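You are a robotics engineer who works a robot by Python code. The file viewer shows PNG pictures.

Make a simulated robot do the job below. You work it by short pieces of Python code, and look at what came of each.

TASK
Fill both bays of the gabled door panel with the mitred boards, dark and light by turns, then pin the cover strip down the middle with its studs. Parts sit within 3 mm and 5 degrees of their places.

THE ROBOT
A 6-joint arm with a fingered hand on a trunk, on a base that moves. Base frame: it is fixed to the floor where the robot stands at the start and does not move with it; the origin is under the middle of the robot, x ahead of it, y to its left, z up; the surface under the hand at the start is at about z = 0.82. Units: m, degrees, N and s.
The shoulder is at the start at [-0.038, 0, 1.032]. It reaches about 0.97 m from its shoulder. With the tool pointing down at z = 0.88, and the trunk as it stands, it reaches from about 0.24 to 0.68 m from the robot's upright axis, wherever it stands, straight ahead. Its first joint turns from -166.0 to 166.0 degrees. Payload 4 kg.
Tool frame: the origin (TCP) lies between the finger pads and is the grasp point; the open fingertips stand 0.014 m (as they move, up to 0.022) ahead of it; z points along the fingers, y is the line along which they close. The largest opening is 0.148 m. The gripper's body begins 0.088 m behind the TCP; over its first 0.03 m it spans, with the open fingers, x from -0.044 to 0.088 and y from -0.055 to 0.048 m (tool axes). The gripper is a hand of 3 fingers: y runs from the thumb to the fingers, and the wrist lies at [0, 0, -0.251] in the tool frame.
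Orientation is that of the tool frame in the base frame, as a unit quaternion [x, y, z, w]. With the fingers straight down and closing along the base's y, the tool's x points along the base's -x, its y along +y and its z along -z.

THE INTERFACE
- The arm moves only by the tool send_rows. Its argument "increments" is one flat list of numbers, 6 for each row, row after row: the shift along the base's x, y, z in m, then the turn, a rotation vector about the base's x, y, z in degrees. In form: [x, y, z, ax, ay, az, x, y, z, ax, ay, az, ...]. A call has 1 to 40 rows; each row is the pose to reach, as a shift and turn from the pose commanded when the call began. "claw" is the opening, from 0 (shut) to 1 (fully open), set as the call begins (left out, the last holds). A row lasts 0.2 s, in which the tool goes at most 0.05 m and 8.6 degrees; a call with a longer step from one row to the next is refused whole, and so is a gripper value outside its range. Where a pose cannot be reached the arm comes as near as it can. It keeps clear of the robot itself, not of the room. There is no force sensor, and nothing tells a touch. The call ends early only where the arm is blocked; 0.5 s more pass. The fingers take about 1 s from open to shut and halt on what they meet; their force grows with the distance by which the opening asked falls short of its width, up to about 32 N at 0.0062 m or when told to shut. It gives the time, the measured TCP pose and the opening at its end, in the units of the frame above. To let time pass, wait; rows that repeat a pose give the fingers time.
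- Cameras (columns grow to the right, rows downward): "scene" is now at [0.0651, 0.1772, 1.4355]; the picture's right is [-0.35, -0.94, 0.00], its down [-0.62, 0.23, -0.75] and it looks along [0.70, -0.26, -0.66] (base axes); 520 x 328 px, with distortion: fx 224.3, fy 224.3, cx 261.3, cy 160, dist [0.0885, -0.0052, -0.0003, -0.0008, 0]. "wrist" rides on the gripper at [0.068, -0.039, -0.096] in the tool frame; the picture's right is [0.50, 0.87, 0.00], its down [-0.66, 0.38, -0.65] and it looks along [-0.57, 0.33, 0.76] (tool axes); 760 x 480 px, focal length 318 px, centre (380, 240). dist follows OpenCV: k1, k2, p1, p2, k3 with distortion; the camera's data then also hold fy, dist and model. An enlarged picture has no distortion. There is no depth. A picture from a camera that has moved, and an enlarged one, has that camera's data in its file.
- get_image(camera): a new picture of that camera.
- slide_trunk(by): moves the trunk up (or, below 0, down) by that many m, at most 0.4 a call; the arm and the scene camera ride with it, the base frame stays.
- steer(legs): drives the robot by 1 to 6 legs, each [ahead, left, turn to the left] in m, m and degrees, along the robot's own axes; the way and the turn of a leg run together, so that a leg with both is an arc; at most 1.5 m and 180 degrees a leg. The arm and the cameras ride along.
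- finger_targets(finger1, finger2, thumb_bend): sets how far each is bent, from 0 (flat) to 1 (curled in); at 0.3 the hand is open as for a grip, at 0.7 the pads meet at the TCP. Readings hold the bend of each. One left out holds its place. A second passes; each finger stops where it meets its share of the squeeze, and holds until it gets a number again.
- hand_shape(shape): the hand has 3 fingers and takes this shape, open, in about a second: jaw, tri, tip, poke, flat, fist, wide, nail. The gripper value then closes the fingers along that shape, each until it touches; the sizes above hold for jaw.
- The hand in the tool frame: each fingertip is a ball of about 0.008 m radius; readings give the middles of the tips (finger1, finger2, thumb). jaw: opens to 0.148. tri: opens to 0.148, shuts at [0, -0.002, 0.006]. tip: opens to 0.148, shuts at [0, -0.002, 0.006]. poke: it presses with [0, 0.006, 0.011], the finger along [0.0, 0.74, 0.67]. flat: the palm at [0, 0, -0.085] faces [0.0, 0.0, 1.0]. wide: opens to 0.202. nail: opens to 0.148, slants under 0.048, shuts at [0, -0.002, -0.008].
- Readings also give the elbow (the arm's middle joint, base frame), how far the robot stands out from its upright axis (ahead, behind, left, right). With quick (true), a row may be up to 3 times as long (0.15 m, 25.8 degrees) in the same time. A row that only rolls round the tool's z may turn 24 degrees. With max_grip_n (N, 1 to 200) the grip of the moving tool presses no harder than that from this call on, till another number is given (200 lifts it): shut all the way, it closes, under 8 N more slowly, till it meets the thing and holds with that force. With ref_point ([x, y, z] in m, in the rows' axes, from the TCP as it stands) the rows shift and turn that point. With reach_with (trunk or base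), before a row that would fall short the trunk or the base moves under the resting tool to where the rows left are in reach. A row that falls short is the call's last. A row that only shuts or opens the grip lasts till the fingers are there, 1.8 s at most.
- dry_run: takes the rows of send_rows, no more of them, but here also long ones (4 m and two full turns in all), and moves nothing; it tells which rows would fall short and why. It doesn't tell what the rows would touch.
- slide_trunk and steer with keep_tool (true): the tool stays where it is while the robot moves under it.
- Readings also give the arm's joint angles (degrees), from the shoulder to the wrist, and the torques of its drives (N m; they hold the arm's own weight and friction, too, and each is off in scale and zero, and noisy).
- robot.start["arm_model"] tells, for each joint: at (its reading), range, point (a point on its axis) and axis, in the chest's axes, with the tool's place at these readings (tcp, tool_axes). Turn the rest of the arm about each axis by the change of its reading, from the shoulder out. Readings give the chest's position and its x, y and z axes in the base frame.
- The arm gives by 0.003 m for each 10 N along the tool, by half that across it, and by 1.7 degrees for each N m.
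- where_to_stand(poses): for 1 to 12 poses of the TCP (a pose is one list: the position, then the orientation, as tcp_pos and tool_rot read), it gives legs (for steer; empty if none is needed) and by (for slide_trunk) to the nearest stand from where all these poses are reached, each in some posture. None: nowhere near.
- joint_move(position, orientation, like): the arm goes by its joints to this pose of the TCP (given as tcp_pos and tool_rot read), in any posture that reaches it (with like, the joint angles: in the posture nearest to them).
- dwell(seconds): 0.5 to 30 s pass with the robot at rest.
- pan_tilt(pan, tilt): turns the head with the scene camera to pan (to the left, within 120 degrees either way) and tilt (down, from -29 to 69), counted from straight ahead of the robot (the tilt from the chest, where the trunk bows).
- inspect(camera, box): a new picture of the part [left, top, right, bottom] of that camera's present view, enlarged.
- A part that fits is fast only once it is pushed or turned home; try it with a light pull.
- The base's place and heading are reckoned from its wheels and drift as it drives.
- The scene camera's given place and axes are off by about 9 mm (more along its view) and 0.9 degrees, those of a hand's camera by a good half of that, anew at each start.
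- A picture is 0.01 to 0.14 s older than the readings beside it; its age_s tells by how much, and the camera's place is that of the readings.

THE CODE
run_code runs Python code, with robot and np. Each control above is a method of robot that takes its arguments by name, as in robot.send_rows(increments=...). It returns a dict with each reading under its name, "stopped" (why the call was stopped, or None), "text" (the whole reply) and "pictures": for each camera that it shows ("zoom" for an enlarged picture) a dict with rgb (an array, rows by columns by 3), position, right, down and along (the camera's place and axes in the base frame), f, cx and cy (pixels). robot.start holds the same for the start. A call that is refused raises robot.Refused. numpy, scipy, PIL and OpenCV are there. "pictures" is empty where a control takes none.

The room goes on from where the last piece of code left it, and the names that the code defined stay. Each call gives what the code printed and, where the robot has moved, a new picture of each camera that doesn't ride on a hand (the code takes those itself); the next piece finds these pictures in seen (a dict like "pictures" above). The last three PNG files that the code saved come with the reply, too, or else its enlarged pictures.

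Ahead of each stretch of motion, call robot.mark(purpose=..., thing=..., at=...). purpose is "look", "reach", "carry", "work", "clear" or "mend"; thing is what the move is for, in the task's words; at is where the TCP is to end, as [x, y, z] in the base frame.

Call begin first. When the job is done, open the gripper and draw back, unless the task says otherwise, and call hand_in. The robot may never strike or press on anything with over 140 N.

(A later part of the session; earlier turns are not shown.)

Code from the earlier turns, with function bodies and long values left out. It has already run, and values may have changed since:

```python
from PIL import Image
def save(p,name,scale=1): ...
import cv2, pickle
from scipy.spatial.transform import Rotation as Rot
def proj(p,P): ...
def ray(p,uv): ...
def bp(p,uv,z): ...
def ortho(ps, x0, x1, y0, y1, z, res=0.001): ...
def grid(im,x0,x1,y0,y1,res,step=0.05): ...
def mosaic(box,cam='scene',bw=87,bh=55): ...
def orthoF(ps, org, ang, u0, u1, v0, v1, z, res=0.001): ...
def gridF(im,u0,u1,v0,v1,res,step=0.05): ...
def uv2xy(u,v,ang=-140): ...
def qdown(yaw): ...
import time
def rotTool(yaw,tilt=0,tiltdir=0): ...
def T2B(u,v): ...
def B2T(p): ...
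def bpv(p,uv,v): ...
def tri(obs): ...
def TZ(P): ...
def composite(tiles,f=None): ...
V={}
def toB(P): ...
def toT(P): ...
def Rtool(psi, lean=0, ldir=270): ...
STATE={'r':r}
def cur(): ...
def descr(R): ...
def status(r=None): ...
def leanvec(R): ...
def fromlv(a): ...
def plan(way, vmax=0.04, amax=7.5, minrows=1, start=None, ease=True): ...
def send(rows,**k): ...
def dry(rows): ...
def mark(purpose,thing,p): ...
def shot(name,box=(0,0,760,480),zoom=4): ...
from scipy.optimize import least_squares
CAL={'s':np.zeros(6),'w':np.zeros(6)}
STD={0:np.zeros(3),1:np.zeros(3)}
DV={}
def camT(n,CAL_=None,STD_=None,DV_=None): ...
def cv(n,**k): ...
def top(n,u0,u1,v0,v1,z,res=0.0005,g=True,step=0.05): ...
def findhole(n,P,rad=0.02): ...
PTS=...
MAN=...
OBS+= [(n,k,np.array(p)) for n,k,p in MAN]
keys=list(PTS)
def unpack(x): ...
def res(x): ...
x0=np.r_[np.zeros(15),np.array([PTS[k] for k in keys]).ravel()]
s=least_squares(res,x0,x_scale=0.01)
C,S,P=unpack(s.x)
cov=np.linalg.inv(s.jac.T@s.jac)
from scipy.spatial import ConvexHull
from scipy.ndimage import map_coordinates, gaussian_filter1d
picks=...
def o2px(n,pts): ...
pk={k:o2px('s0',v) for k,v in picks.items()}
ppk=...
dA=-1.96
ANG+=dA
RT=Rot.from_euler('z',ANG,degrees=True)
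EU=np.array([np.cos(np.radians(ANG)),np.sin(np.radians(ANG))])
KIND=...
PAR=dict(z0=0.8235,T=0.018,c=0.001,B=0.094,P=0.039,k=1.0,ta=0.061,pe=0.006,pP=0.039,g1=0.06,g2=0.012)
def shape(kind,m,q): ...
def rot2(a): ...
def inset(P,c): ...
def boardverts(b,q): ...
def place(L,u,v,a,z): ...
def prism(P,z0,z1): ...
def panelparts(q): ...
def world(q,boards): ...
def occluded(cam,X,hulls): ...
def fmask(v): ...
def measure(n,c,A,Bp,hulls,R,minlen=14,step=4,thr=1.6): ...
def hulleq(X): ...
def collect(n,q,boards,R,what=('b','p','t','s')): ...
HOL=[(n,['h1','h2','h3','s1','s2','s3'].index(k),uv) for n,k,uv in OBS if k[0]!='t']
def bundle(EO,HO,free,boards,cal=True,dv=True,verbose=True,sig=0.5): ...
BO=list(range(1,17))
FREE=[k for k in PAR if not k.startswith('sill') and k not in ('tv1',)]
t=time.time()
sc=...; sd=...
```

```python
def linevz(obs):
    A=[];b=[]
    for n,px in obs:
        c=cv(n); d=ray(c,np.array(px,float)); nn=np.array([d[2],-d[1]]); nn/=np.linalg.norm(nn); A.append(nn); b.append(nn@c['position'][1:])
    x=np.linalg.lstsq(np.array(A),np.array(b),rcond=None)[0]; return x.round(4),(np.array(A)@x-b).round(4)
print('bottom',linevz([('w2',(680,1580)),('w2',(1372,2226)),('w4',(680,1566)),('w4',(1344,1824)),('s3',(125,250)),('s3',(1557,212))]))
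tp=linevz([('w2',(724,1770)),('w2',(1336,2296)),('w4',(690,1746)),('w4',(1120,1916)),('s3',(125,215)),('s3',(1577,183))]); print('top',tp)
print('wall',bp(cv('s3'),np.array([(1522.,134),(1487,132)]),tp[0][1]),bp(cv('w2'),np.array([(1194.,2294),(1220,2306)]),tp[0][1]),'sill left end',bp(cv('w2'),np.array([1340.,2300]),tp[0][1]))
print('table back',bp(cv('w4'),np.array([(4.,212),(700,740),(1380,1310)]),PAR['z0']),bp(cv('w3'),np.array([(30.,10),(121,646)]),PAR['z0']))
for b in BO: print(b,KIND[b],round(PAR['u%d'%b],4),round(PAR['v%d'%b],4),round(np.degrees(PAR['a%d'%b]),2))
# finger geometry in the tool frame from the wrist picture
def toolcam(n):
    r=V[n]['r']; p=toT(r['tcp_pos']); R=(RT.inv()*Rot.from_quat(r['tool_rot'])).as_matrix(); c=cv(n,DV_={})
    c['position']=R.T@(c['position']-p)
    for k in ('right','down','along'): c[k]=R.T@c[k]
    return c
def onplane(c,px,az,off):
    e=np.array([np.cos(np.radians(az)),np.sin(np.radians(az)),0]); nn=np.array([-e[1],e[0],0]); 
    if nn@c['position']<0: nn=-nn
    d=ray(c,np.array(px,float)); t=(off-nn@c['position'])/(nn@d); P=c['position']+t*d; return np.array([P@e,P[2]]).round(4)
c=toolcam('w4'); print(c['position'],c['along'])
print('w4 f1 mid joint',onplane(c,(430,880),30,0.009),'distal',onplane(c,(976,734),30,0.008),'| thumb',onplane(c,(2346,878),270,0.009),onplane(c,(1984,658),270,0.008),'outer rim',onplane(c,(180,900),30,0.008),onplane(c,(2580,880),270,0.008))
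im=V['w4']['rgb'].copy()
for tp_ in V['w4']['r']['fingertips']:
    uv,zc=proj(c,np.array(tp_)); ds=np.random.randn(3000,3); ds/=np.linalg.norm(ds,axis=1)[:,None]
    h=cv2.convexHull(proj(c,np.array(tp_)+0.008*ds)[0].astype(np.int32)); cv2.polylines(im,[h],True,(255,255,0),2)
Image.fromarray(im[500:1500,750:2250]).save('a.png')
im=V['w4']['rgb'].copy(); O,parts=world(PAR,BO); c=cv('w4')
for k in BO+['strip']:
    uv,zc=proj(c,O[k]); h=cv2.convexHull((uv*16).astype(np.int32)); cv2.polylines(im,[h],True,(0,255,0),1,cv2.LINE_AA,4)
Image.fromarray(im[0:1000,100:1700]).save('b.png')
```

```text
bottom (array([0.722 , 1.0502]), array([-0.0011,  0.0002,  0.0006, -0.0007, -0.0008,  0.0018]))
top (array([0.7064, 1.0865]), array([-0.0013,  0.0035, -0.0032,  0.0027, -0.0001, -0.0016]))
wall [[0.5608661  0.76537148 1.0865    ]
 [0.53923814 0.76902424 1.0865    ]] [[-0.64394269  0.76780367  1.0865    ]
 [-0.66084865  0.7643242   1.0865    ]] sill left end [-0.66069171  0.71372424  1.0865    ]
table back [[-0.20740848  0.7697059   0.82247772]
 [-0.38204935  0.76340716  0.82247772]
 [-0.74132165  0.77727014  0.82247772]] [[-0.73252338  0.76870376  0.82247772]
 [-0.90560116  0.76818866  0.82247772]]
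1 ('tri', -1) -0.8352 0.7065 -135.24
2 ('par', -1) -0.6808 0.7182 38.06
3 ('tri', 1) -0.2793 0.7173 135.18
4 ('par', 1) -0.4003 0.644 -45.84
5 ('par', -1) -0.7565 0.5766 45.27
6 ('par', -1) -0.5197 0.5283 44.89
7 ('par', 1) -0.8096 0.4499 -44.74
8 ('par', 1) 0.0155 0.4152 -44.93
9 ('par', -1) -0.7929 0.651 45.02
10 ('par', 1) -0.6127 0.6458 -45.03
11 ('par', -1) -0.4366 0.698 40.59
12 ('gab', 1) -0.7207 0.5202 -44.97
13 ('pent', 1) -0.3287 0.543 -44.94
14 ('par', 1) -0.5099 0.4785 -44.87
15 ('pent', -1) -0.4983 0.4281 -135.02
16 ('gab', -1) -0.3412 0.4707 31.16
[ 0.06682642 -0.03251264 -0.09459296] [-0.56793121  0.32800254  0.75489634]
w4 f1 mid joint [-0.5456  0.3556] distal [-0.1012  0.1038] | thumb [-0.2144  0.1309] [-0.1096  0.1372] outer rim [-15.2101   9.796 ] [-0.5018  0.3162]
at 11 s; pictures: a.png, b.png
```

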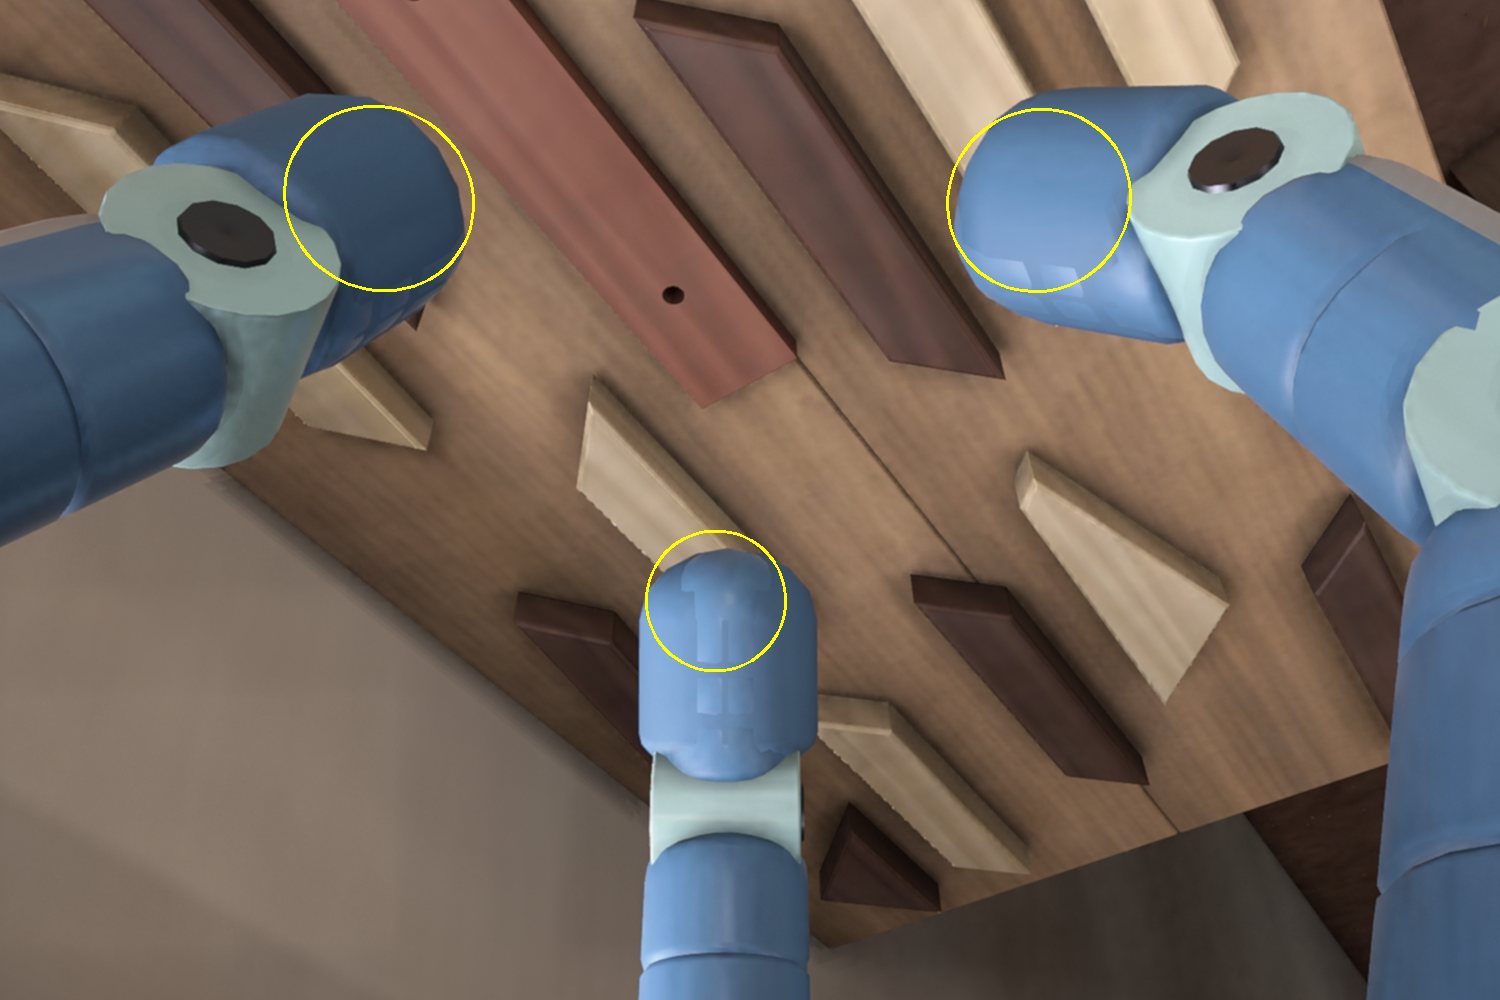

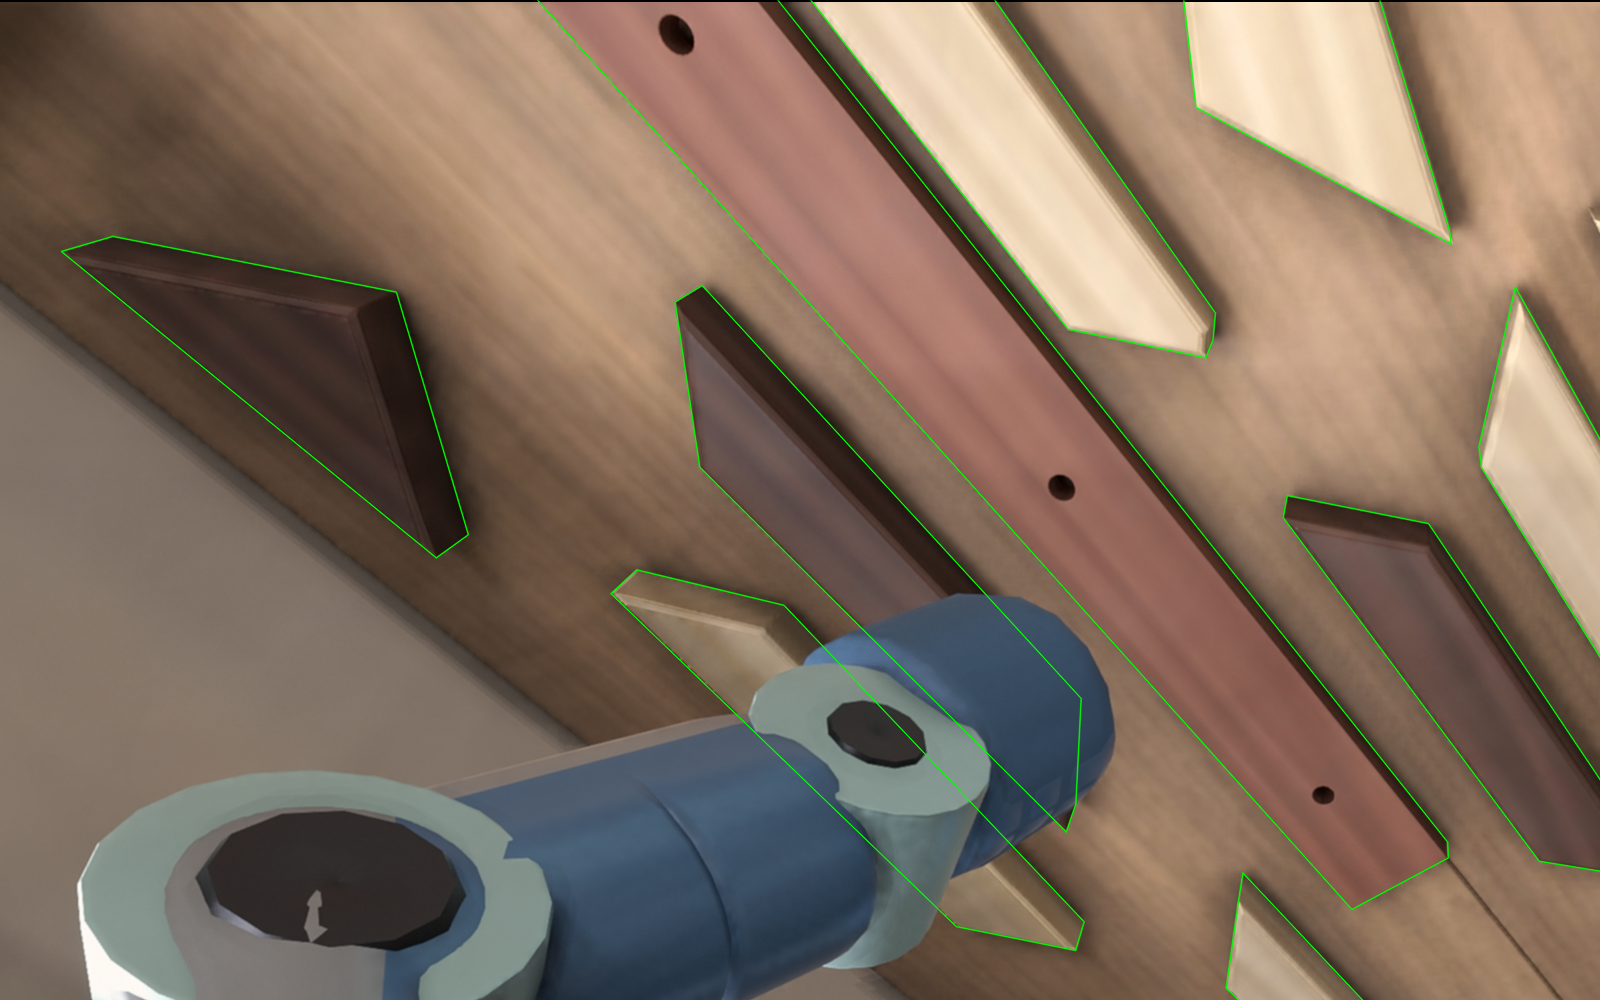

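```python
c=toolcam('w4')
print('r=.034 thumb mid',onplane(c,(430,880),270,0.010),'distal',onplane(c,(976,734),270,0.009),'rim',onplane(c,(180,900),270,0.009),'| f1',onplane(c,(2346,878),30,0.010),onplane(c,(1984,658),30,0.009),'rim',onplane(c,(2580,880),30,0.009))
c=toolcam('w3'); k=1587.3/1269.8
print('r=.082 thumb mid',onplane(c,(188/0.7,765/0.7),270,0.010),'distal',onplane(c,(327/0.7,431/0.7),270,0.009))
print(STATE['r']['chest position'],toT(STATE['r']['chest position']),B2T(STATE['r']['robot x, y, heading'][:2]))
AM=robot.start['arm_model']
def fk(j,r=None):
    r=r or STATE['r']; R=np.eye(3); t=np.zeros(3); pts=[]
    for i in range(7):
        ax=np.array(AM['axis'][i]); p=np.array(AM['point'][i]); pts.append(R@p+t)
        if np.linalg.norm(ax)<0.5: continue
        Ri=Rot.from_rotvec(ax/np.linalg.norm(ax)*np.radians(j[i]-AM['at'][i])).as_matrix(); t=t+R@(p-Ri@p); R=R@Ri
    C=np.array(r['chest axes']).T; cp=np.array(r['chest position'])
    return toT(cp+C@(R@np.array(AM['tcp'])+t)),np.array([toT(cp+C@p) for p in pts])
print(fk(STATE['r']['joint angles']),cur()[0])
for name,p,a in [('7',(-0.8096,0.4576,0.8437),(90,0,0)),('5',(-0.7565,0.5843,0.8437),(90,0,0)),('12',(-0.72,0.525,0.8437),(90,0,0)),('10',(-0.6127,0.6535,0.8437),(90,0,-2)),('9',(-0.7929,0.6587,0.8437),(90,0,0)),('9l',(-0.7929,0.6587,0.8437),(90,9,-11)),('9l',(-0.7929,0.6587,0.8437),(90,12,-14)),('1',(-0.835,0.705,0.853),(90,22,-25)),('1',(-0.835,0.705,0.853),(90,27,-30)),('2',(-0.68,0.718,0.853),(90,6,-16)),('gf',(0.085,0.675,0.86),(45,-4,-5))]:
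    rows=plan([(p,a)]); print(name,end=' '); dry(rows[-1:])
```

```text
r=.034 thumb mid [ 0.0589 -0.0468] distal [ 0.0421 -0.0184] rim [ 0.0656 -0.0514] | f1 [ 0.0572 -0.0467] [ 0.0486 -0.0147] rim [ 0.0647 -0.0507]
r=.082 thumb mid [ 0.0661 -0.0519] distal [ 0.0778 -0.022 ]
[0.2357, 0.0789, 1.1577] [-0.23594083  0.07817689  1.1577    ] [-0.28136027  0.07709319]
(array([-0.40806284,  0.48664684,  1.06934711]), array([[-0.24968868,  0.07790322,  0.9880845 ],
       [-0.26579532,  0.07757992,  1.154814  ],
       [-0.28435041,  0.10392983,  1.26244167],
       [-0.33735779,  0.20063931,  1.50321976],
       [-0.36627009,  0.30721349,  1.46481304],
       [-0.40741828,  0.48774889,  1.32008411],
       [-0.40755599,  0.48740584,  1.25008352]])) [-0.40755464  0.4878874   1.0697    ]
7 1 rows: every row is in reach
5 1 rows: every row is in reach
12 1 rows: every row is in reach
10 1 rows: every row is in reach
9 1 rows: would fall short: row 1 (row 1: the arm is stretched; short by 0.076 m and 19.0 degrees; no clear posture reaches the last pose from here; it does with the base 0.2 m ahead and 0.0 to the left; it does with the tool turned by [-4.0, -30.0, 0.0] degrees about the base axes; with reach_with the robot looks for a place from which the rows are in reach)
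9l 1 rows: would fall short: row 1 (row 1: the arm is stretched; short by 0.004 m and 1.0 degrees; no clear posture reaches the last pose from here; it does with the base 0.1 m ahead and 0.0 to the left; it does with the tool turned by [-2.0, -15.0, 0.0] degrees about the base axes; with reach_with the robot looks for a place from which the rows are in reach)
9l 1 rows: every row is in reach
1 1 rows: every row is in reach
1 1 rows: every row is in reach
2 1 rows: every row is in reach
gf 1 rows: every row is in reach
at 11 s; pictures: scene
```

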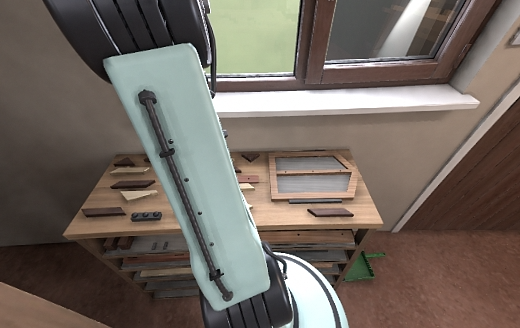

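```python
rows=plan([((-0.28,0.635,0.935),(150,0,-18))]); dry(rows)
mark('reach','dark triangle board',(-0.279,0.717,0.855))
send(rows,claw=0.06)
print(STATE['r']['fingertips'],STATE['r']['stands out'],STATE['r']['joint torques'])
c=shot('w5'); save(c,'a.png',0.5)
```

```text
10 rows: every row is in reach
t=13.0 uvz [-0.2799  0.6331  0.9348] psi/lean/dir [149.97  17.87 269.68] gap 0.0096 j [89.7, 35.7, 0.0, 109.3, 15.9, 17.7, -72.1] stop None
[[0.011, 0.006, 0.0045], [-0.0106, 0.0055, 0.0061], [0.0003, -0.0121, 0.0061]] [0.26, 0.26, 0.321, 0.599] [1.47, -13.02, -0.24, -6.32, 0.09, -0.5, -0.03]
at 13 s; pictures: scene, a.png
```

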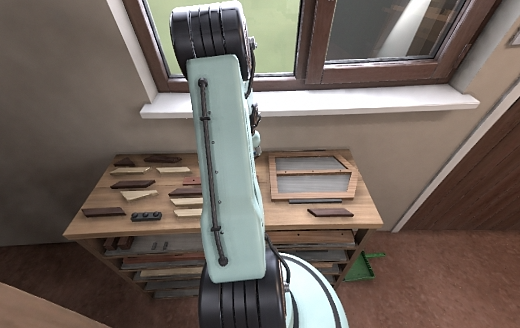

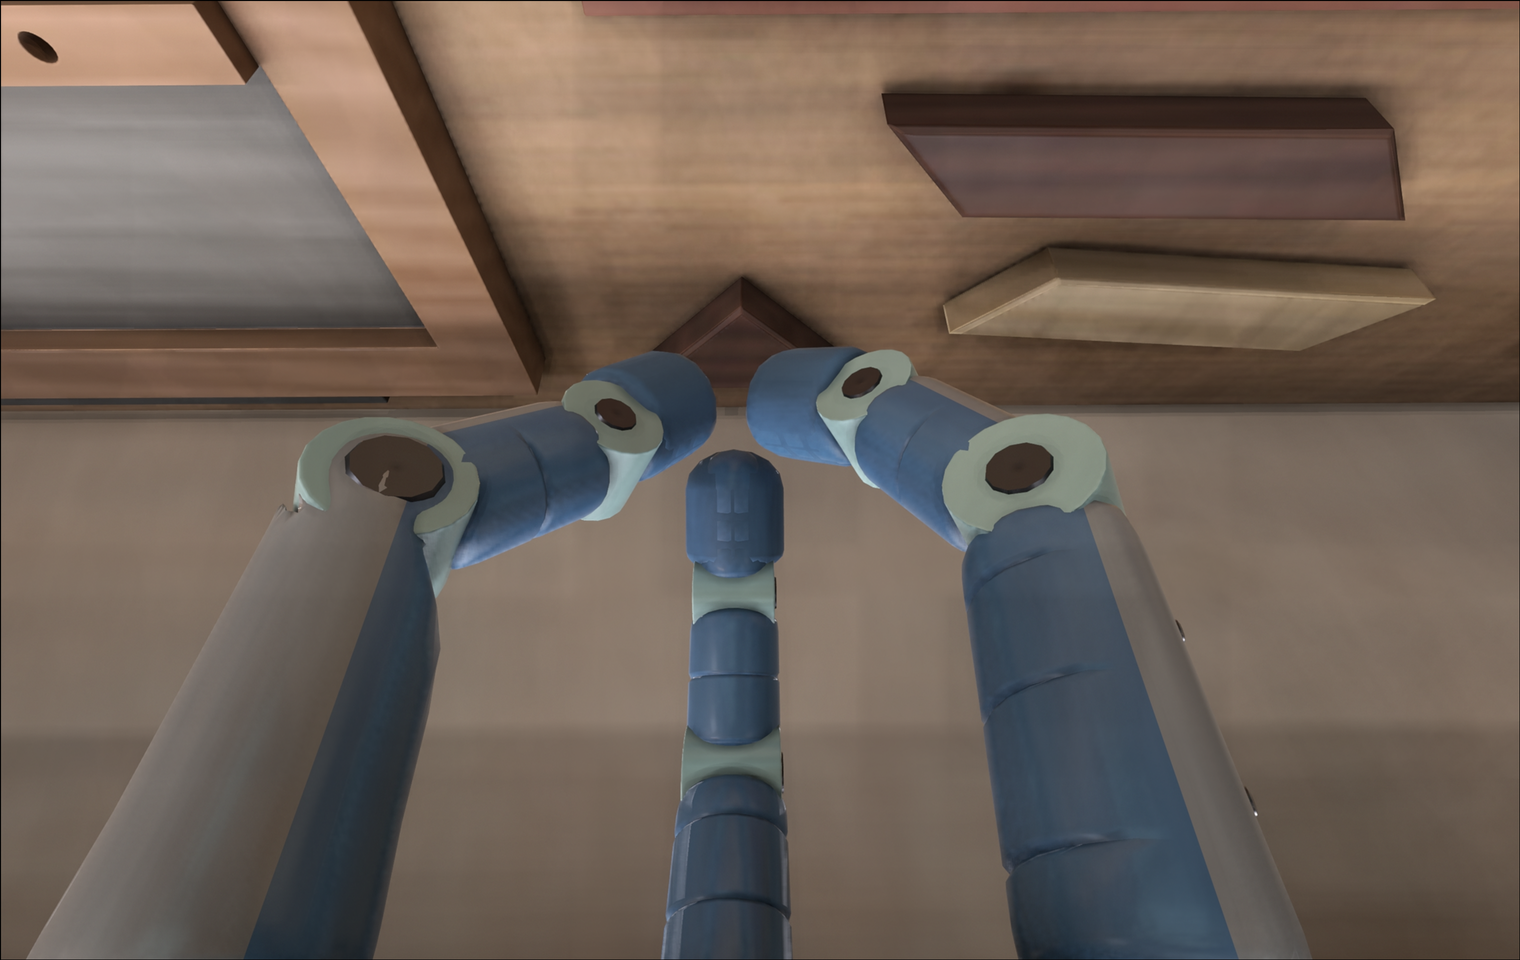

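```python
def posefit(n,EOn,HOn=(),boards=None,prior=(0.01,0.005)):
    O,_=world(PAR,boards if boards is not None else BO); v=V[n]
    A=np.array([O[e[1]][e[2]] for e in EOn]); Bq=np.array([O[e[1]][e[3]] for e in EOn]); pts=np.array([e[4] for e in EOn]); w=np.array([min(1,np.sqrt(e[5]/25)) for e in EOn])
    def f(x):
        p,Rm=camT(n,DV_={n:x}); l=np.cross((A-p)@Rm,(Bq-p)@Rm); l/=np.linalg.norm(l[:,:2],axis=1)[:,None]
        e=((l[:,None,0]*(pts[...,0]-v['cx'])+l[:,None,1]*(pts[...,1]-v['cy'])+l[:,None,2]*v['f'])*w[:,None]).ravel()
        return np.r_[np.sign(e)*np.sqrt(np.log1p(e*e/2)*2),x[:3]/prior[0],x[3:]/prior[1]]
    s=least_squares(f,DV.get(n,np.zeros(6)),x_scale=0.001); DV[n]=s.x; return s
def overlay(n,boards,extra=(),crop=None,scale=1,name='a.png'):
    im=V[n]['rgb'].copy(); O,parts=world(PAR,boards); c=cv(n)
    for X in [O[k] for k in list(boards)+['strip']]+list(extra):
        uv,zc=proj(c,X)
        if zc.min()>0.02 and np.abs(uv).max()<2e4: cv2.polylines(im,[cv2.convexHull((uv*16).astype(np.int32))],True,(0,255,0),1,cv2.LINE_AA,4)
    uv,zc=proj(c,O['pedges'])
    for i in range(0,len(uv),2):
        if min(zc[i],zc[i+1])>0.02: cv2.line(im,tuple((uv[i]*16).astype(int)),tuple((uv[i+1]*16).astype(int)),(0,255,255),1,cv2.LINE_AA,4)
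    if crop: im=im[crop[1]:crop[3],crop[0]:crop[2]]
    save({'rgb':im},name,scale)
for R in (30,14,6):
    e=collect('w5',PAR,BO,R); s=posefit('w5',e); print(R,len(e),(s.x*1000).round(1),np.median(np.abs(s.fun)).round(2))
for R in (5,4):
    EO=sum([collect(n,PAR,BO,R) for n in V],[]); sd,sc=bundle(EO,HOL,FREE,BO)
def rep():
    print({k:(round(float(PAR[k]),5),round(float(sd[k]),5)) for k in sd if not (k[0] in 'uva' and k[1:].isdigit())})
    print(CAL,sc.round(4)); print({n:(d*1000).round(1).tolist() for n,d in DV.items()})
rep(); print(PAR['u3'],PAR['v3'])
overlay('w5',BO,crop=(0,0,1520,900)); overlay('w5',BO,crop=(1400,0,3040,900),name='b.png')
```

```text
30 26 [ 0.7 -0.7  0.8  1.7  0.6  1.9] 0.31
14 24 [ 0.6 -0.7  0.8  1.7  0.6  1.9] 0.3
6 24 [ 0.7 -0.6  0.9  1.7  0.6  1.9] 0.28
n 1557 cost 385.0 median 0.3
n 1561 cost 356.8 median 0.29
{'z0': (0.82248, 0.00188), 'T': (0.01657, 0.00016), 'c': (0.00143, 0.00017), 'B': (0.09425, 0.00017), 'P': (0.03887, 8e-05), 'k': (1.00215, 0.00164), 'ta': (0.06133, 0.00013), 'pe': (0.00624, 0.00014), 'pP': (0.03883, 0.00011), 'g1': (0.06091, 0.00015), 'g2': (0.01348, 0.00018), 'pu': (-0.01365, 0.00071), 'pv': (0.60231, 0.00069), 'pa': (-0.00094, 0.00156), 'zf': (0.83135, 0.00187), 'zo': (0.84059, 0.00186), 'zr': (0.84885, 0.00185), 'hr': (0.00801, 4e-05), 'hb': (0.10289, 0.00015), 'hf': (0.13077, 0.0002), 'ub': (-0.15505, 0.00023), 'ubo': (-0.18274, 0.00027), 'ug': (0.1131, 0.00022), 'gs': (0.47476, 0.00196), 'ugo': (0.13161, 0.00027), 'ur': (0.159, 0.02), 'hs': (0.11491, 0.00018), 'su': (-0.40163, 0.00048), 'sv': (0.58543, 0.00053), 'sa': (-0.0005, 0.00158), 'sL': (0.15675, 0.00025), 'sW': (0.01911, 6e-05), 'sT': (0.00869, 0.00011), 'tv0': (0.37248, 0.00066), 'tu0': (-0.90415, 0.00121), 'tu1': (0.19058, 0.0011), 'ta_': (-0.00131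, 0.00155), 'sh': (0.00017, 0.00011)}
{'s': array([ 0.00364758, -0.00359619,  0.01434821,  0.00445666, -0.0074708 ,
        0.00152302]), 'w': array([-2.15448325e-03,  8.30379864e-05,  6.69407238e-03,  4.94336792e-03,
        2.83050296e-04,  4.45791139e-03])} [0.0011 0.0013 0.0016 0.001  0.0012 0.0015 0.0005 0.0012 0.0011 0.0004
 0.0013 0.0012]
{'s0': [0.5, -0.0, 0.3, -0.1, 0.4, -0.7], 's1': [0.2, -0.3, 0.2, 0.1, 0.2, 0.1], 's2': [-0.5, -0.1, -0.2, -0.2, -1.0, 0.9], 's3': [-0.0, 0.3, 0.2, 0.4, 0.1, -0.3], 'w0': [-0.8, -0.8, -0.2, -0.5, -0.1, -1.4], 'w2': [1.2, 0.5, -0.3, 0.5, 0.5, 0.9], 'w3': [-0.7, 0.6, -0.2, -0.0, 0.1, 0.3], 'w4': [0.1, -0.0, 0.4, -0.1, -0.5, 0.0], 'w5': [0.1, -0.3, 0.5, 0.2, 0.0, 0.3]}
-0.27918734331754025 0.7151727319370967
at 13 s; pictures: a.png, b.png
```

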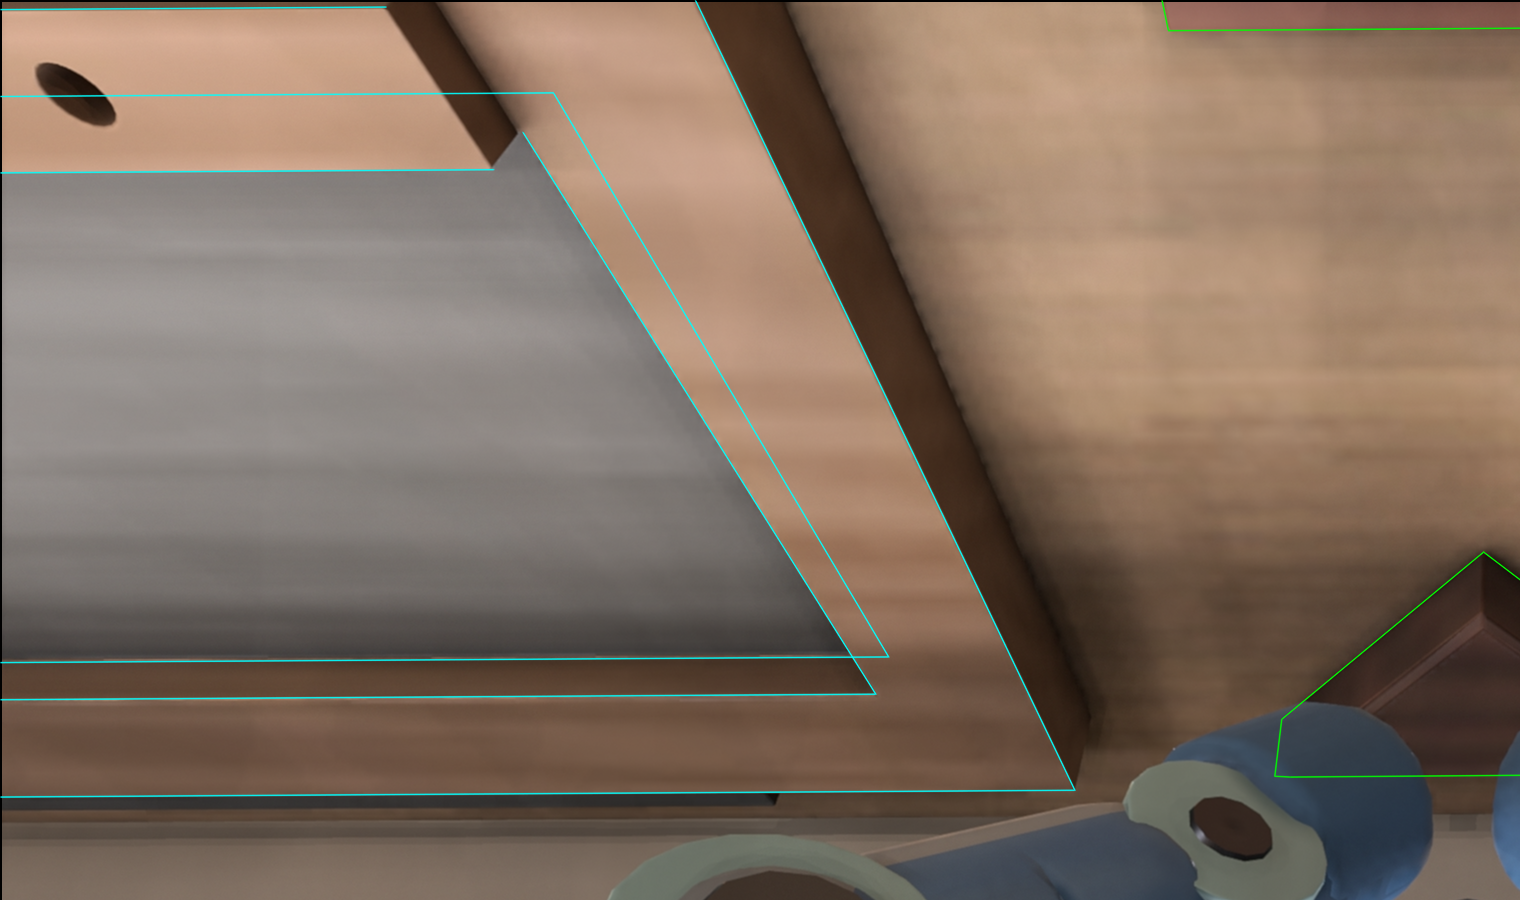

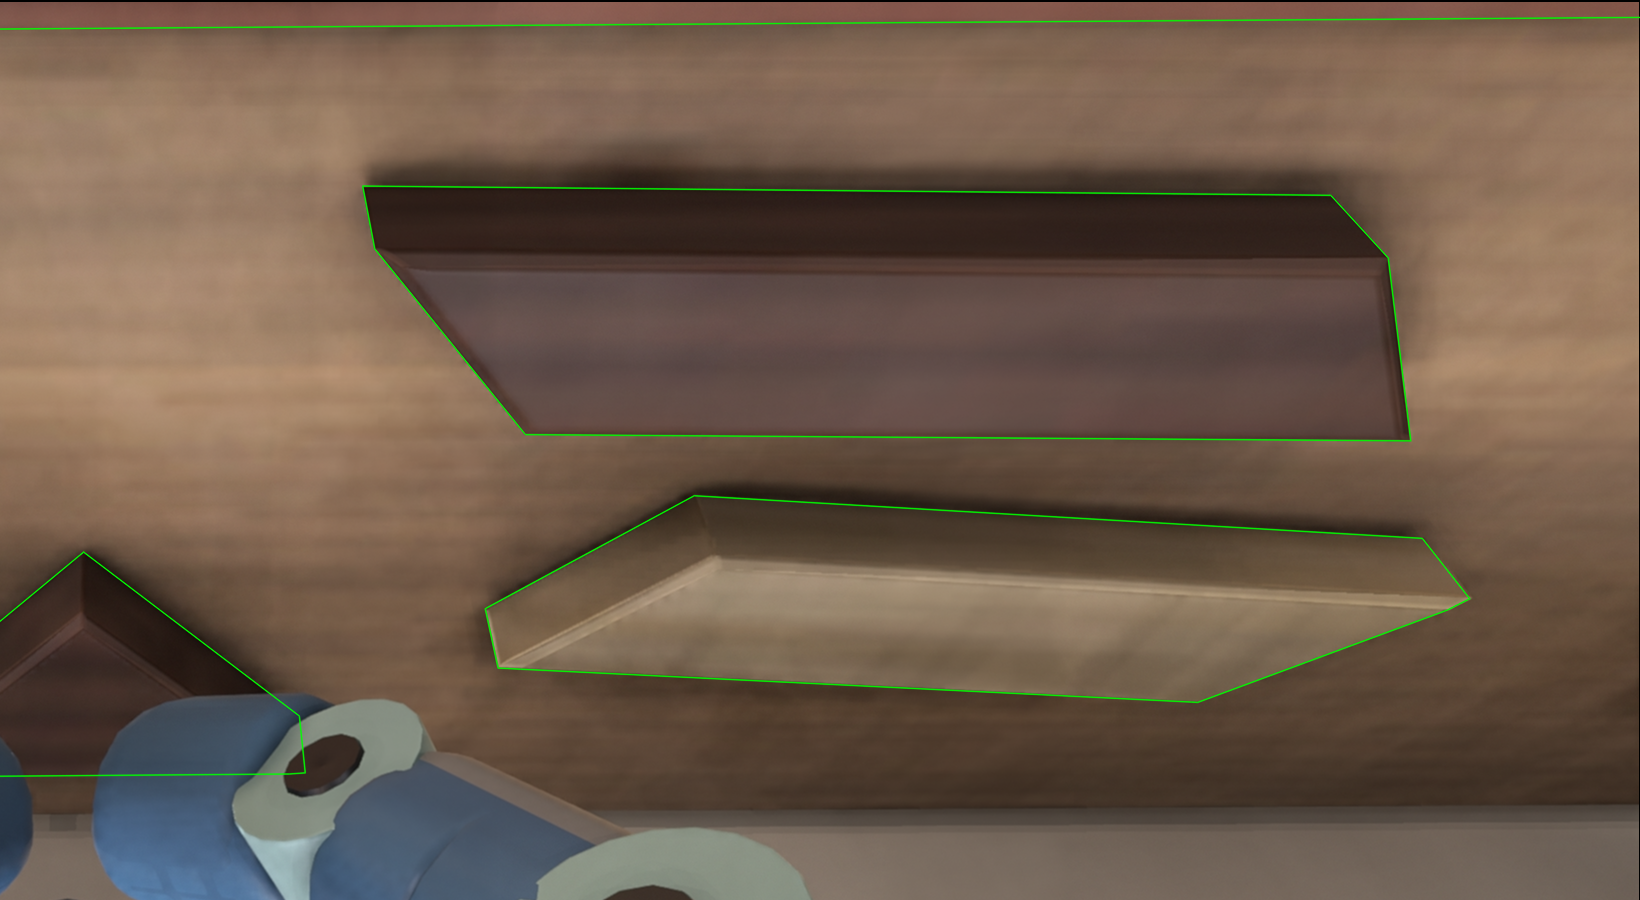

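```python
rows=plan([((-0.279,0.700,0.875),(150,0,-19)),((-0.279,0.712,0.860),(150,0,-19))],vmax=0.03)
p0=cur()[0]
for z in (0.857,0.854,0.852):
    rows=np.r_[rows,[np.r_[toB(np.array([-0.279,0.712,z])-p0),rows[-1,3:]]]]
dry(rows)
r=send(rows); print(r['fingertips'],r['stands out'],r['joint torques'])
c=shot('t1',box=(190,60,570,300)); save(c,'a.png',1)
```

```text
9 rows: every row is in reach
t=15.1 uvz [-0.2798  0.7127  0.8519] psi/lean/dir [149.98  18.8  269.92] gap 0.0096 j [89.0, 53.0, 0.0, 91.6, 15.3, 17.0, -70.8] stop None
[[0.011, 0.006, 0.0045], [-0.0106, 0.0055, 0.0061], [0.0003, -0.0121, 0.0061]] [0.26, 0.26, 0.321, 0.677] [1.59, -15.97, -0.29, -5.86, 0.11, -0.5, -0.03]
at 15 s; pictures: scene, a.png
```

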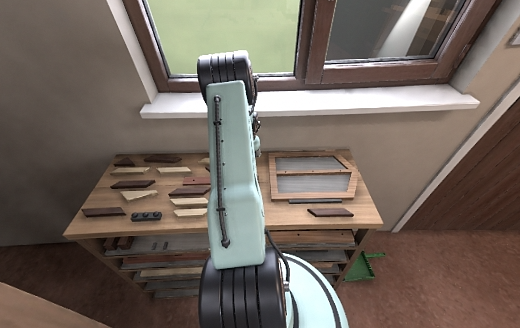

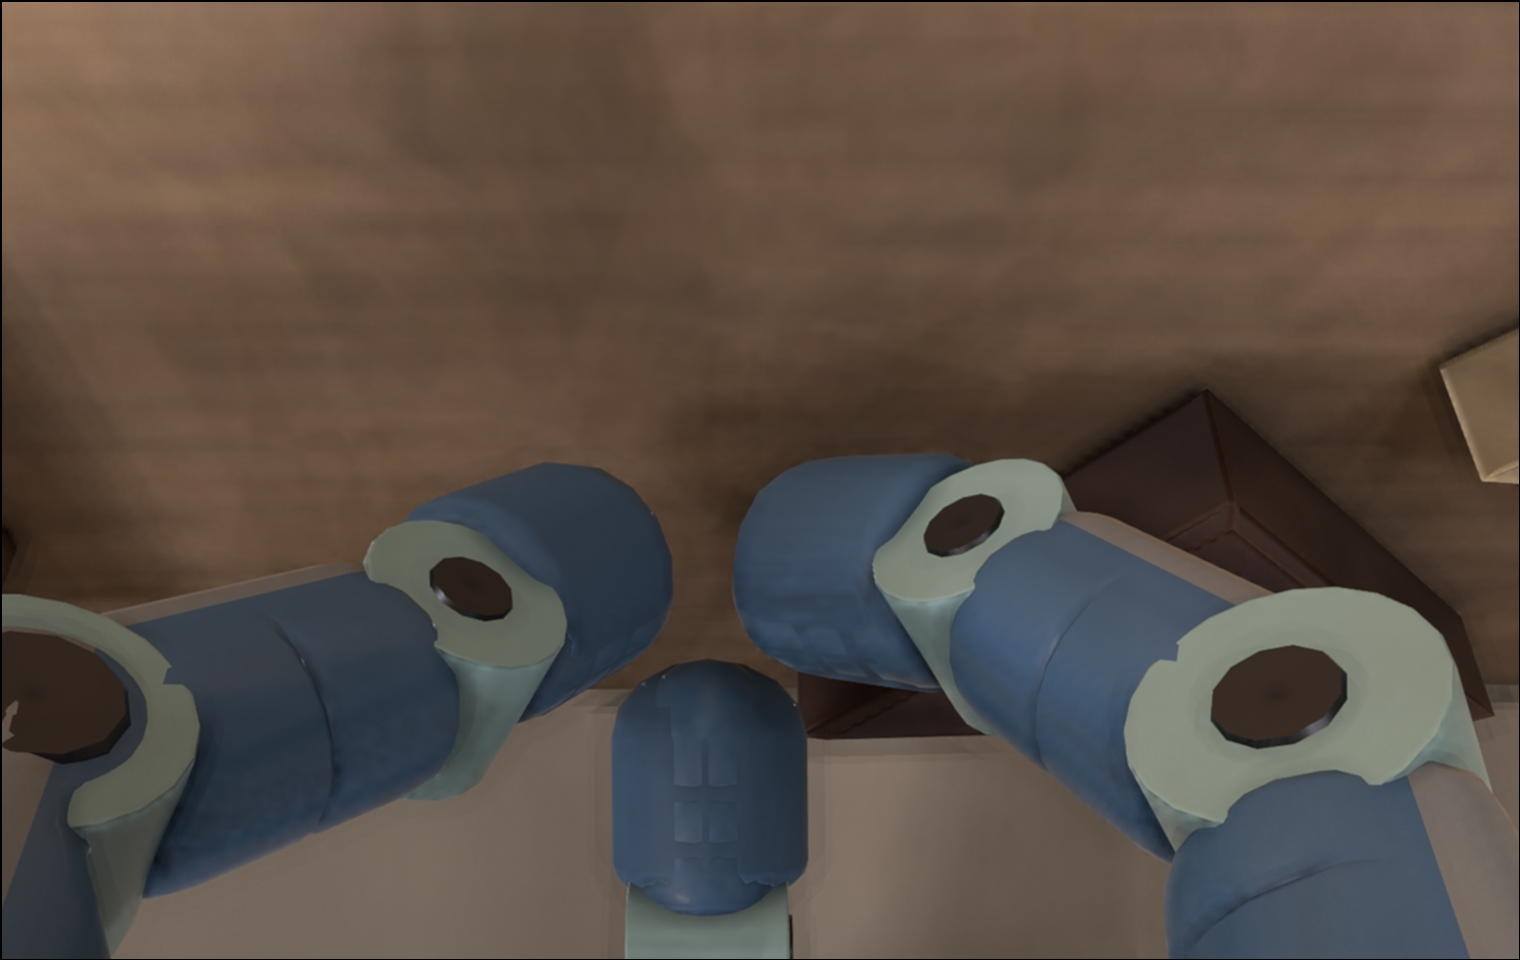

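```python
c=shot('t1'); overlay('t1',BO,scale=0.5)
Image.fromarray(top('t1',-0.45,-0.15,0.6,0.8,0.8225,0.00025,step=0.02)).save('b.png')
print(r['text'])
print(np.round(rows,4))
z=robot.inspect(camera='scene',box=[215,135,302,190])['pictures']['zoom']; save(z,'c.png',2)
```

```text
clock: 15.1
tcp_pos: [0.6512, -0.4026, 0.8519]
tool_rot: [0.655, 0.738, -0.033, 0.16]
finger_gap: 0.0096
shape: jaw
bend: [0.68, 0.68, 0.68]
fingertips: [[0.011, 0.006, 0.0045], [-0.0106, 0.0055, 0.0061], [0.0003, -0.0121, 0.0061]]
joint angles: [89.0, 53.0, 0.0, 91.6, 15.3, 17.0, -70.8]
joint torques: [1.59, -15.97, -0.29, -5.86, 0.11, -0.5, -0.03]
elbow: [0.48, -0.1421, 1.3453]
joints allow a turn about the tool's z of: [240.0, -100.0]
trunk travel left (down, up): [-0.302, 0.015]
robot x, y, heading: [0.2714, 0.107, 38.1]
stands out: [0.26, 0.26, 0.321, 0.677]
chest position: [0.2357, 0.0788, 1.1576]
chest axes: [[0.7845, 0.6126, -0.0962], [-0.6155, 0.7881, 0.0], [0.0758, 0.0592, 0.9954]]
head pan, tilt: [-92.1, 45.0]
[[ 0.0058 -0.008  -0.007  -0.1967 -0.1733  0.0104]
 [ 0.0168 -0.0234 -0.0222 -0.5256 -0.4629  0.0278]
 [ 0.0273 -0.0377 -0.0387 -0.7503 -0.6606  0.0397]
 [ 0.0374 -0.0513 -0.0561 -0.8501 -0.7485  0.0449]
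 [ 0.044  -0.0601 -0.069  -0.8533 -0.7513  0.0451]
 [ 0.0466 -0.0636 -0.0748 -0.8533 -0.7513  0.0451]
 [ 0.0466 -0.0636 -0.0778 -0.8533 -0.7513  0.0451]
 [ 0.0466 -0.0636 -0.0808 -0.8533 -0.7513  0.0451]
 [ 0.0466 -0.0636 -0.0828 -0.8533 -0.7513  0.0451]]
at 15 s; pictures: a.png, b.png, c.png
```

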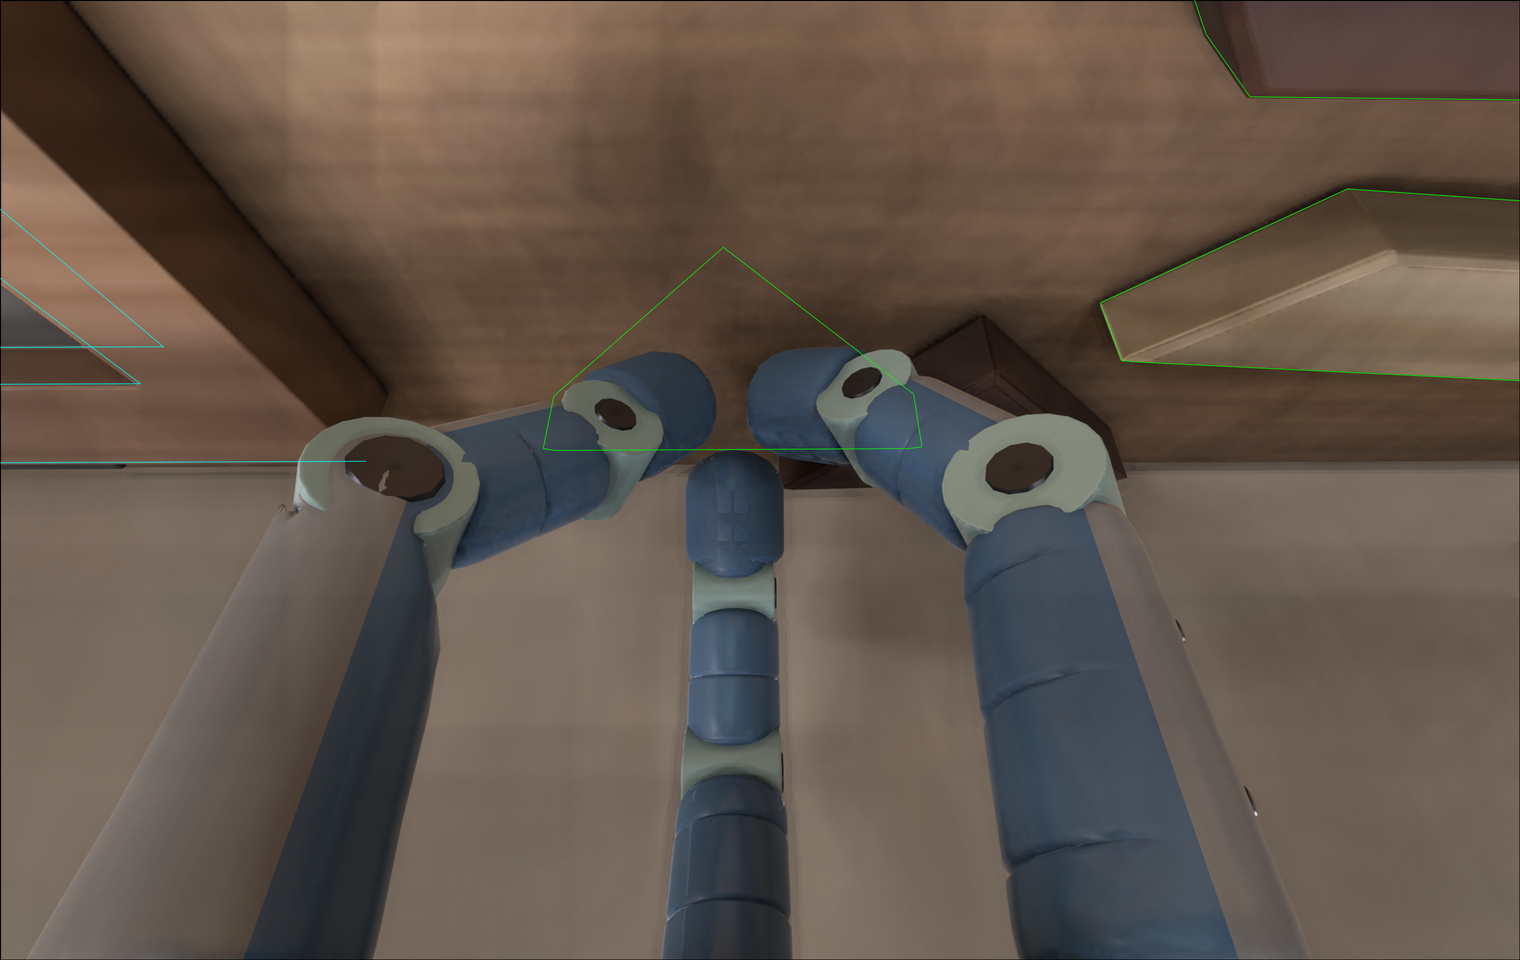

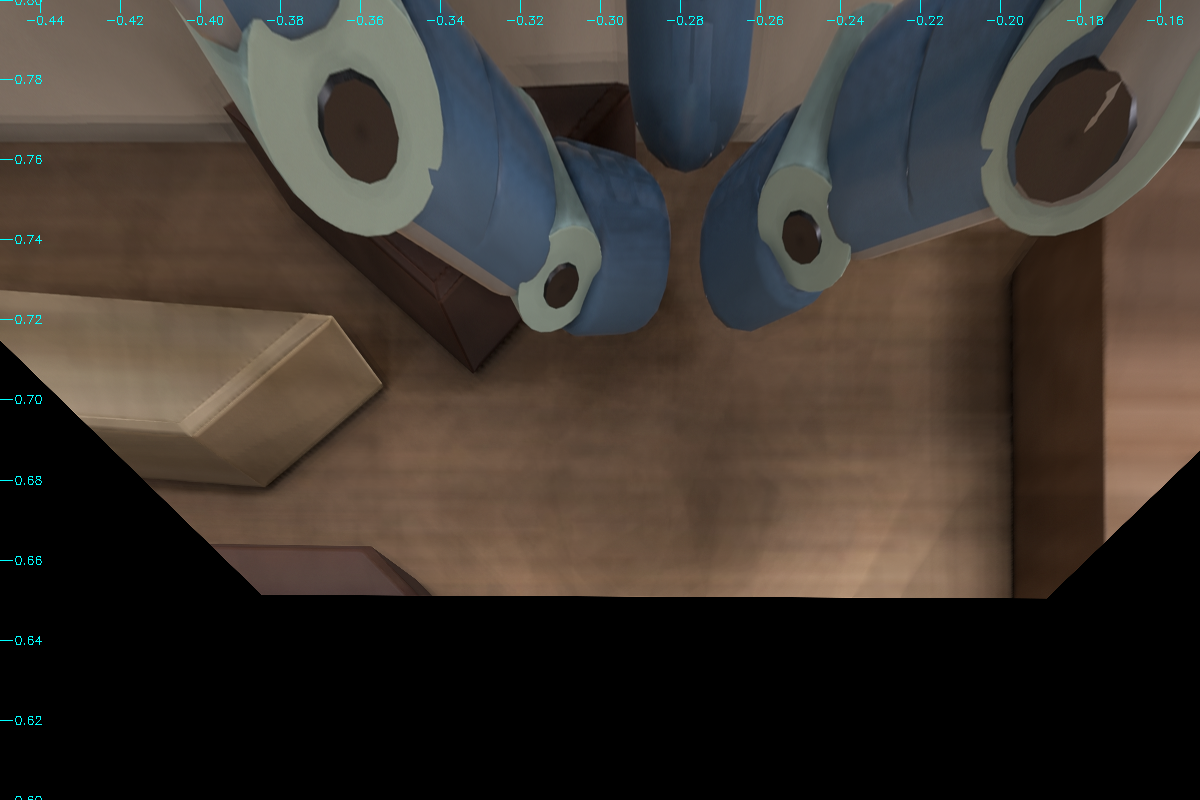

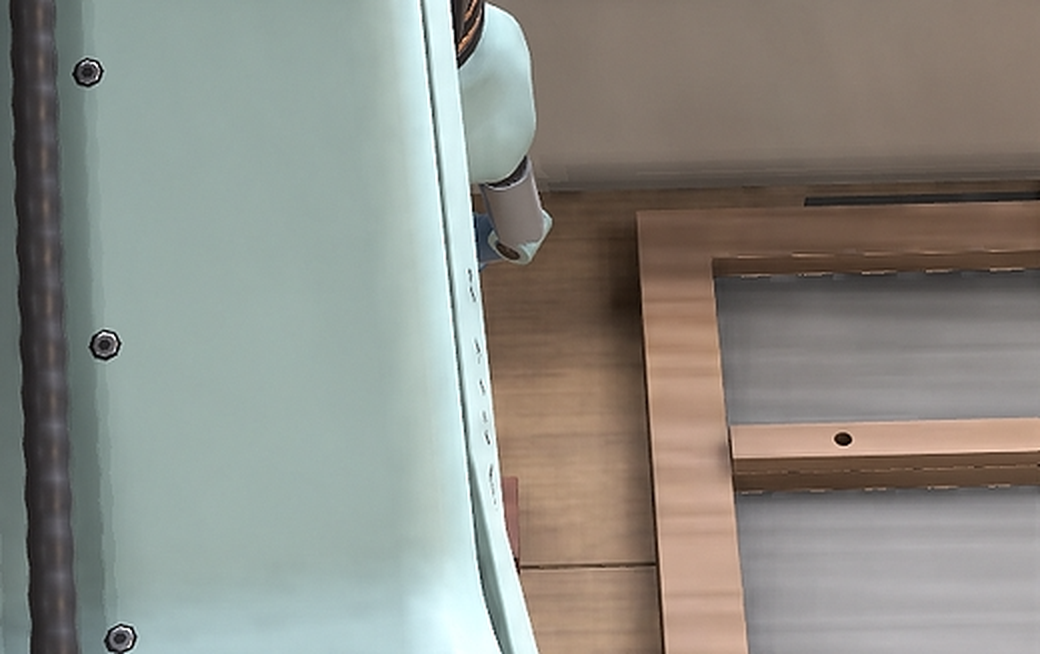

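```python
BX=[b for b in BO if b!=3]
for R in (20,8,5):
    e=collect('t1',PAR,BX,R); s=posefit('t1',e,boards=BX,prior=(0.002,0.001)); print(R,len(e),(s.x*1000).round(1),np.median(np.abs(s.fun)).round(2))
EO=[e for e in EO]+e
sd,sc=bundle(EO,HOL,FREE,BO); rep()
c=cv('t1')
print(bp(c,np.array([(1966.,632)]),PAR['z0']),bp(c,np.array([(1570.,978),(2252,955),(1990,742)]),PAR['z0']+0.0151))
print('wall',bp(c,np.array([(1400.,928),(2900,922)]),PAR['z0']))
c=toolcam('t1'); print(c['position'],c['along'])
im=V['t1']['rgb'].copy()
for az in (30,150,270):
    tp_=np.array([0.012*np.cos(np.radians(az)),0.012*np.sin(np.radians(az)),0.006]); ds=np.random.randn(3000,3); ds/=np.linalg.norm(ds,axis=1)[:,None]
    h=cv2.convexHull(proj(c,np.array(tp_)+0.008*ds)[0].astype(np.int32)); cv2.polylines(im,[h],True,(255,255,0),1)
save({'rgb':im[620:1200,1050:1900]},'a.png',1.7)
```

```text
20 13 [-2.5  1.7  2.1  0.1 -0.4 -0. ] 0.61
8 13 [-2.4  1.7  2.1  0.1 -0.4 -0. ] 0.58
5 13 [-2.4  1.7  2.1  0.1 -0.4 -0. ] 0.59
n 1593 cost 368.2 median 0.3
{'z0': (0.82297, 0.00174), 'T': (0.01656, 0.00015), 'c': (0.00148, 0.00016), 'B': (0.09424, 0.00014), 'P': (0.03892, 6e-05), 'k': (1.00163, 0.00152), 'ta': (0.06131, 0.00012), 'pe': (0.00627, 0.00014), 'pP': (0.03883, 0.0001), 'g1': (0.06091, 0.00014), 'g2': (0.01353, 0.00018), 'pu': (-0.01357, 0.00057), 'pv': (0.60184, 0.00058), 'pa': (-0.0017, 0.00143), 'zf': (0.83185, 0.00173), 'zo': (0.84107, 0.00173), 'zr': (0.84934, 0.00173), 'hr': (0.00801, 4e-05), 'hb': (0.1028, 0.00012), 'hf': (0.1307, 0.00015), 'ub': (-0.15496, 0.00018), 'ubo': (-0.1827, 0.00021), 'ug': (0.11307, 0.00019), 'gs': (0.47479, 0.00196), 'ugo': (0.13155, 0.00024), 'ur': (0.159, 0.02), 'hs': (0.11485, 0.00014), 'su': (-0.4014, 0.00042), 'sv': (0.58529, 0.00047), 'sa': (-0.00127, 0.00145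), 'sL': (0.15669, 0.0002), 'sW': (0.0191, 6e-05), 'sT': (0.00867, 0.00011), 'tv0': (0.37213, 0.00058), 'tu0': (-0.90416, 0.00107), 'tu1': (0.19014, 0.00096), 'ta_': (-0.00204, 0.00141), 'sh': (0.00017, 0.00011)}
{'s': array([ 0.00354019, -0.00326323,  0.01500992,  0.00445784, -0.0078936 ,
        0.00143447]), 'w': array([-0.00226703, -0.00017163,  0.00760002,  0.00489231,  0.00040226,
        0.00411176])} [0.0011 0.0013 0.0015 0.0009 0.0012 0.0015 0.0005 0.0011 0.001  0.0004
 0.0012 0.0011]
{'s0': [0.5, 0.2, 0.3, -0.1, 0.3, -0.5], 's1': [0.2, -0.4, 0.3, 0.1, 0.2, 0.1], 's2': [-0.5, -0.2, -0.1, -0.1, -1.0, 0.9], 's3': [-0.2, 0.3, 0.1, 0.2, 0.2, -0.4], 'w0': [-0.7, -0.9, -0.4, -0.4, -0.1, -1.4], 'w2': [1.3, 0.4, -0.4, 0.5, 0.4, 0.9], 'w3': [-0.7, 0.6, -0.3, -0.0, 0.1, 0.2], 'w4': [0.3, -0.1, 0.3, -0.1, -0.5, 0.0], 'w5': [0.4, -0.6, 0.1, 0.1, 0.2, 0.3], 't1': [-0.7, 0.6, 1.0, 0.1, -0.2, 0.0]}
[[-0.33186839  0.70670899  0.82296773]] [[-0.29220138  0.75166141  0.83806773]
 [-0.37661802  0.74696517  0.83806773]
 [-0.33121923  0.70601836  0.83806773]]
wall [[-0.26889526  0.76371599  0.82296773]
 [-0.48180211  0.76471107  0.82296773]]
[ 0.06801904 -0.03226465 -0.09500742] [-0.56737506  0.32656207  0.75593833]
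at 15 s; pictures: a.png
```

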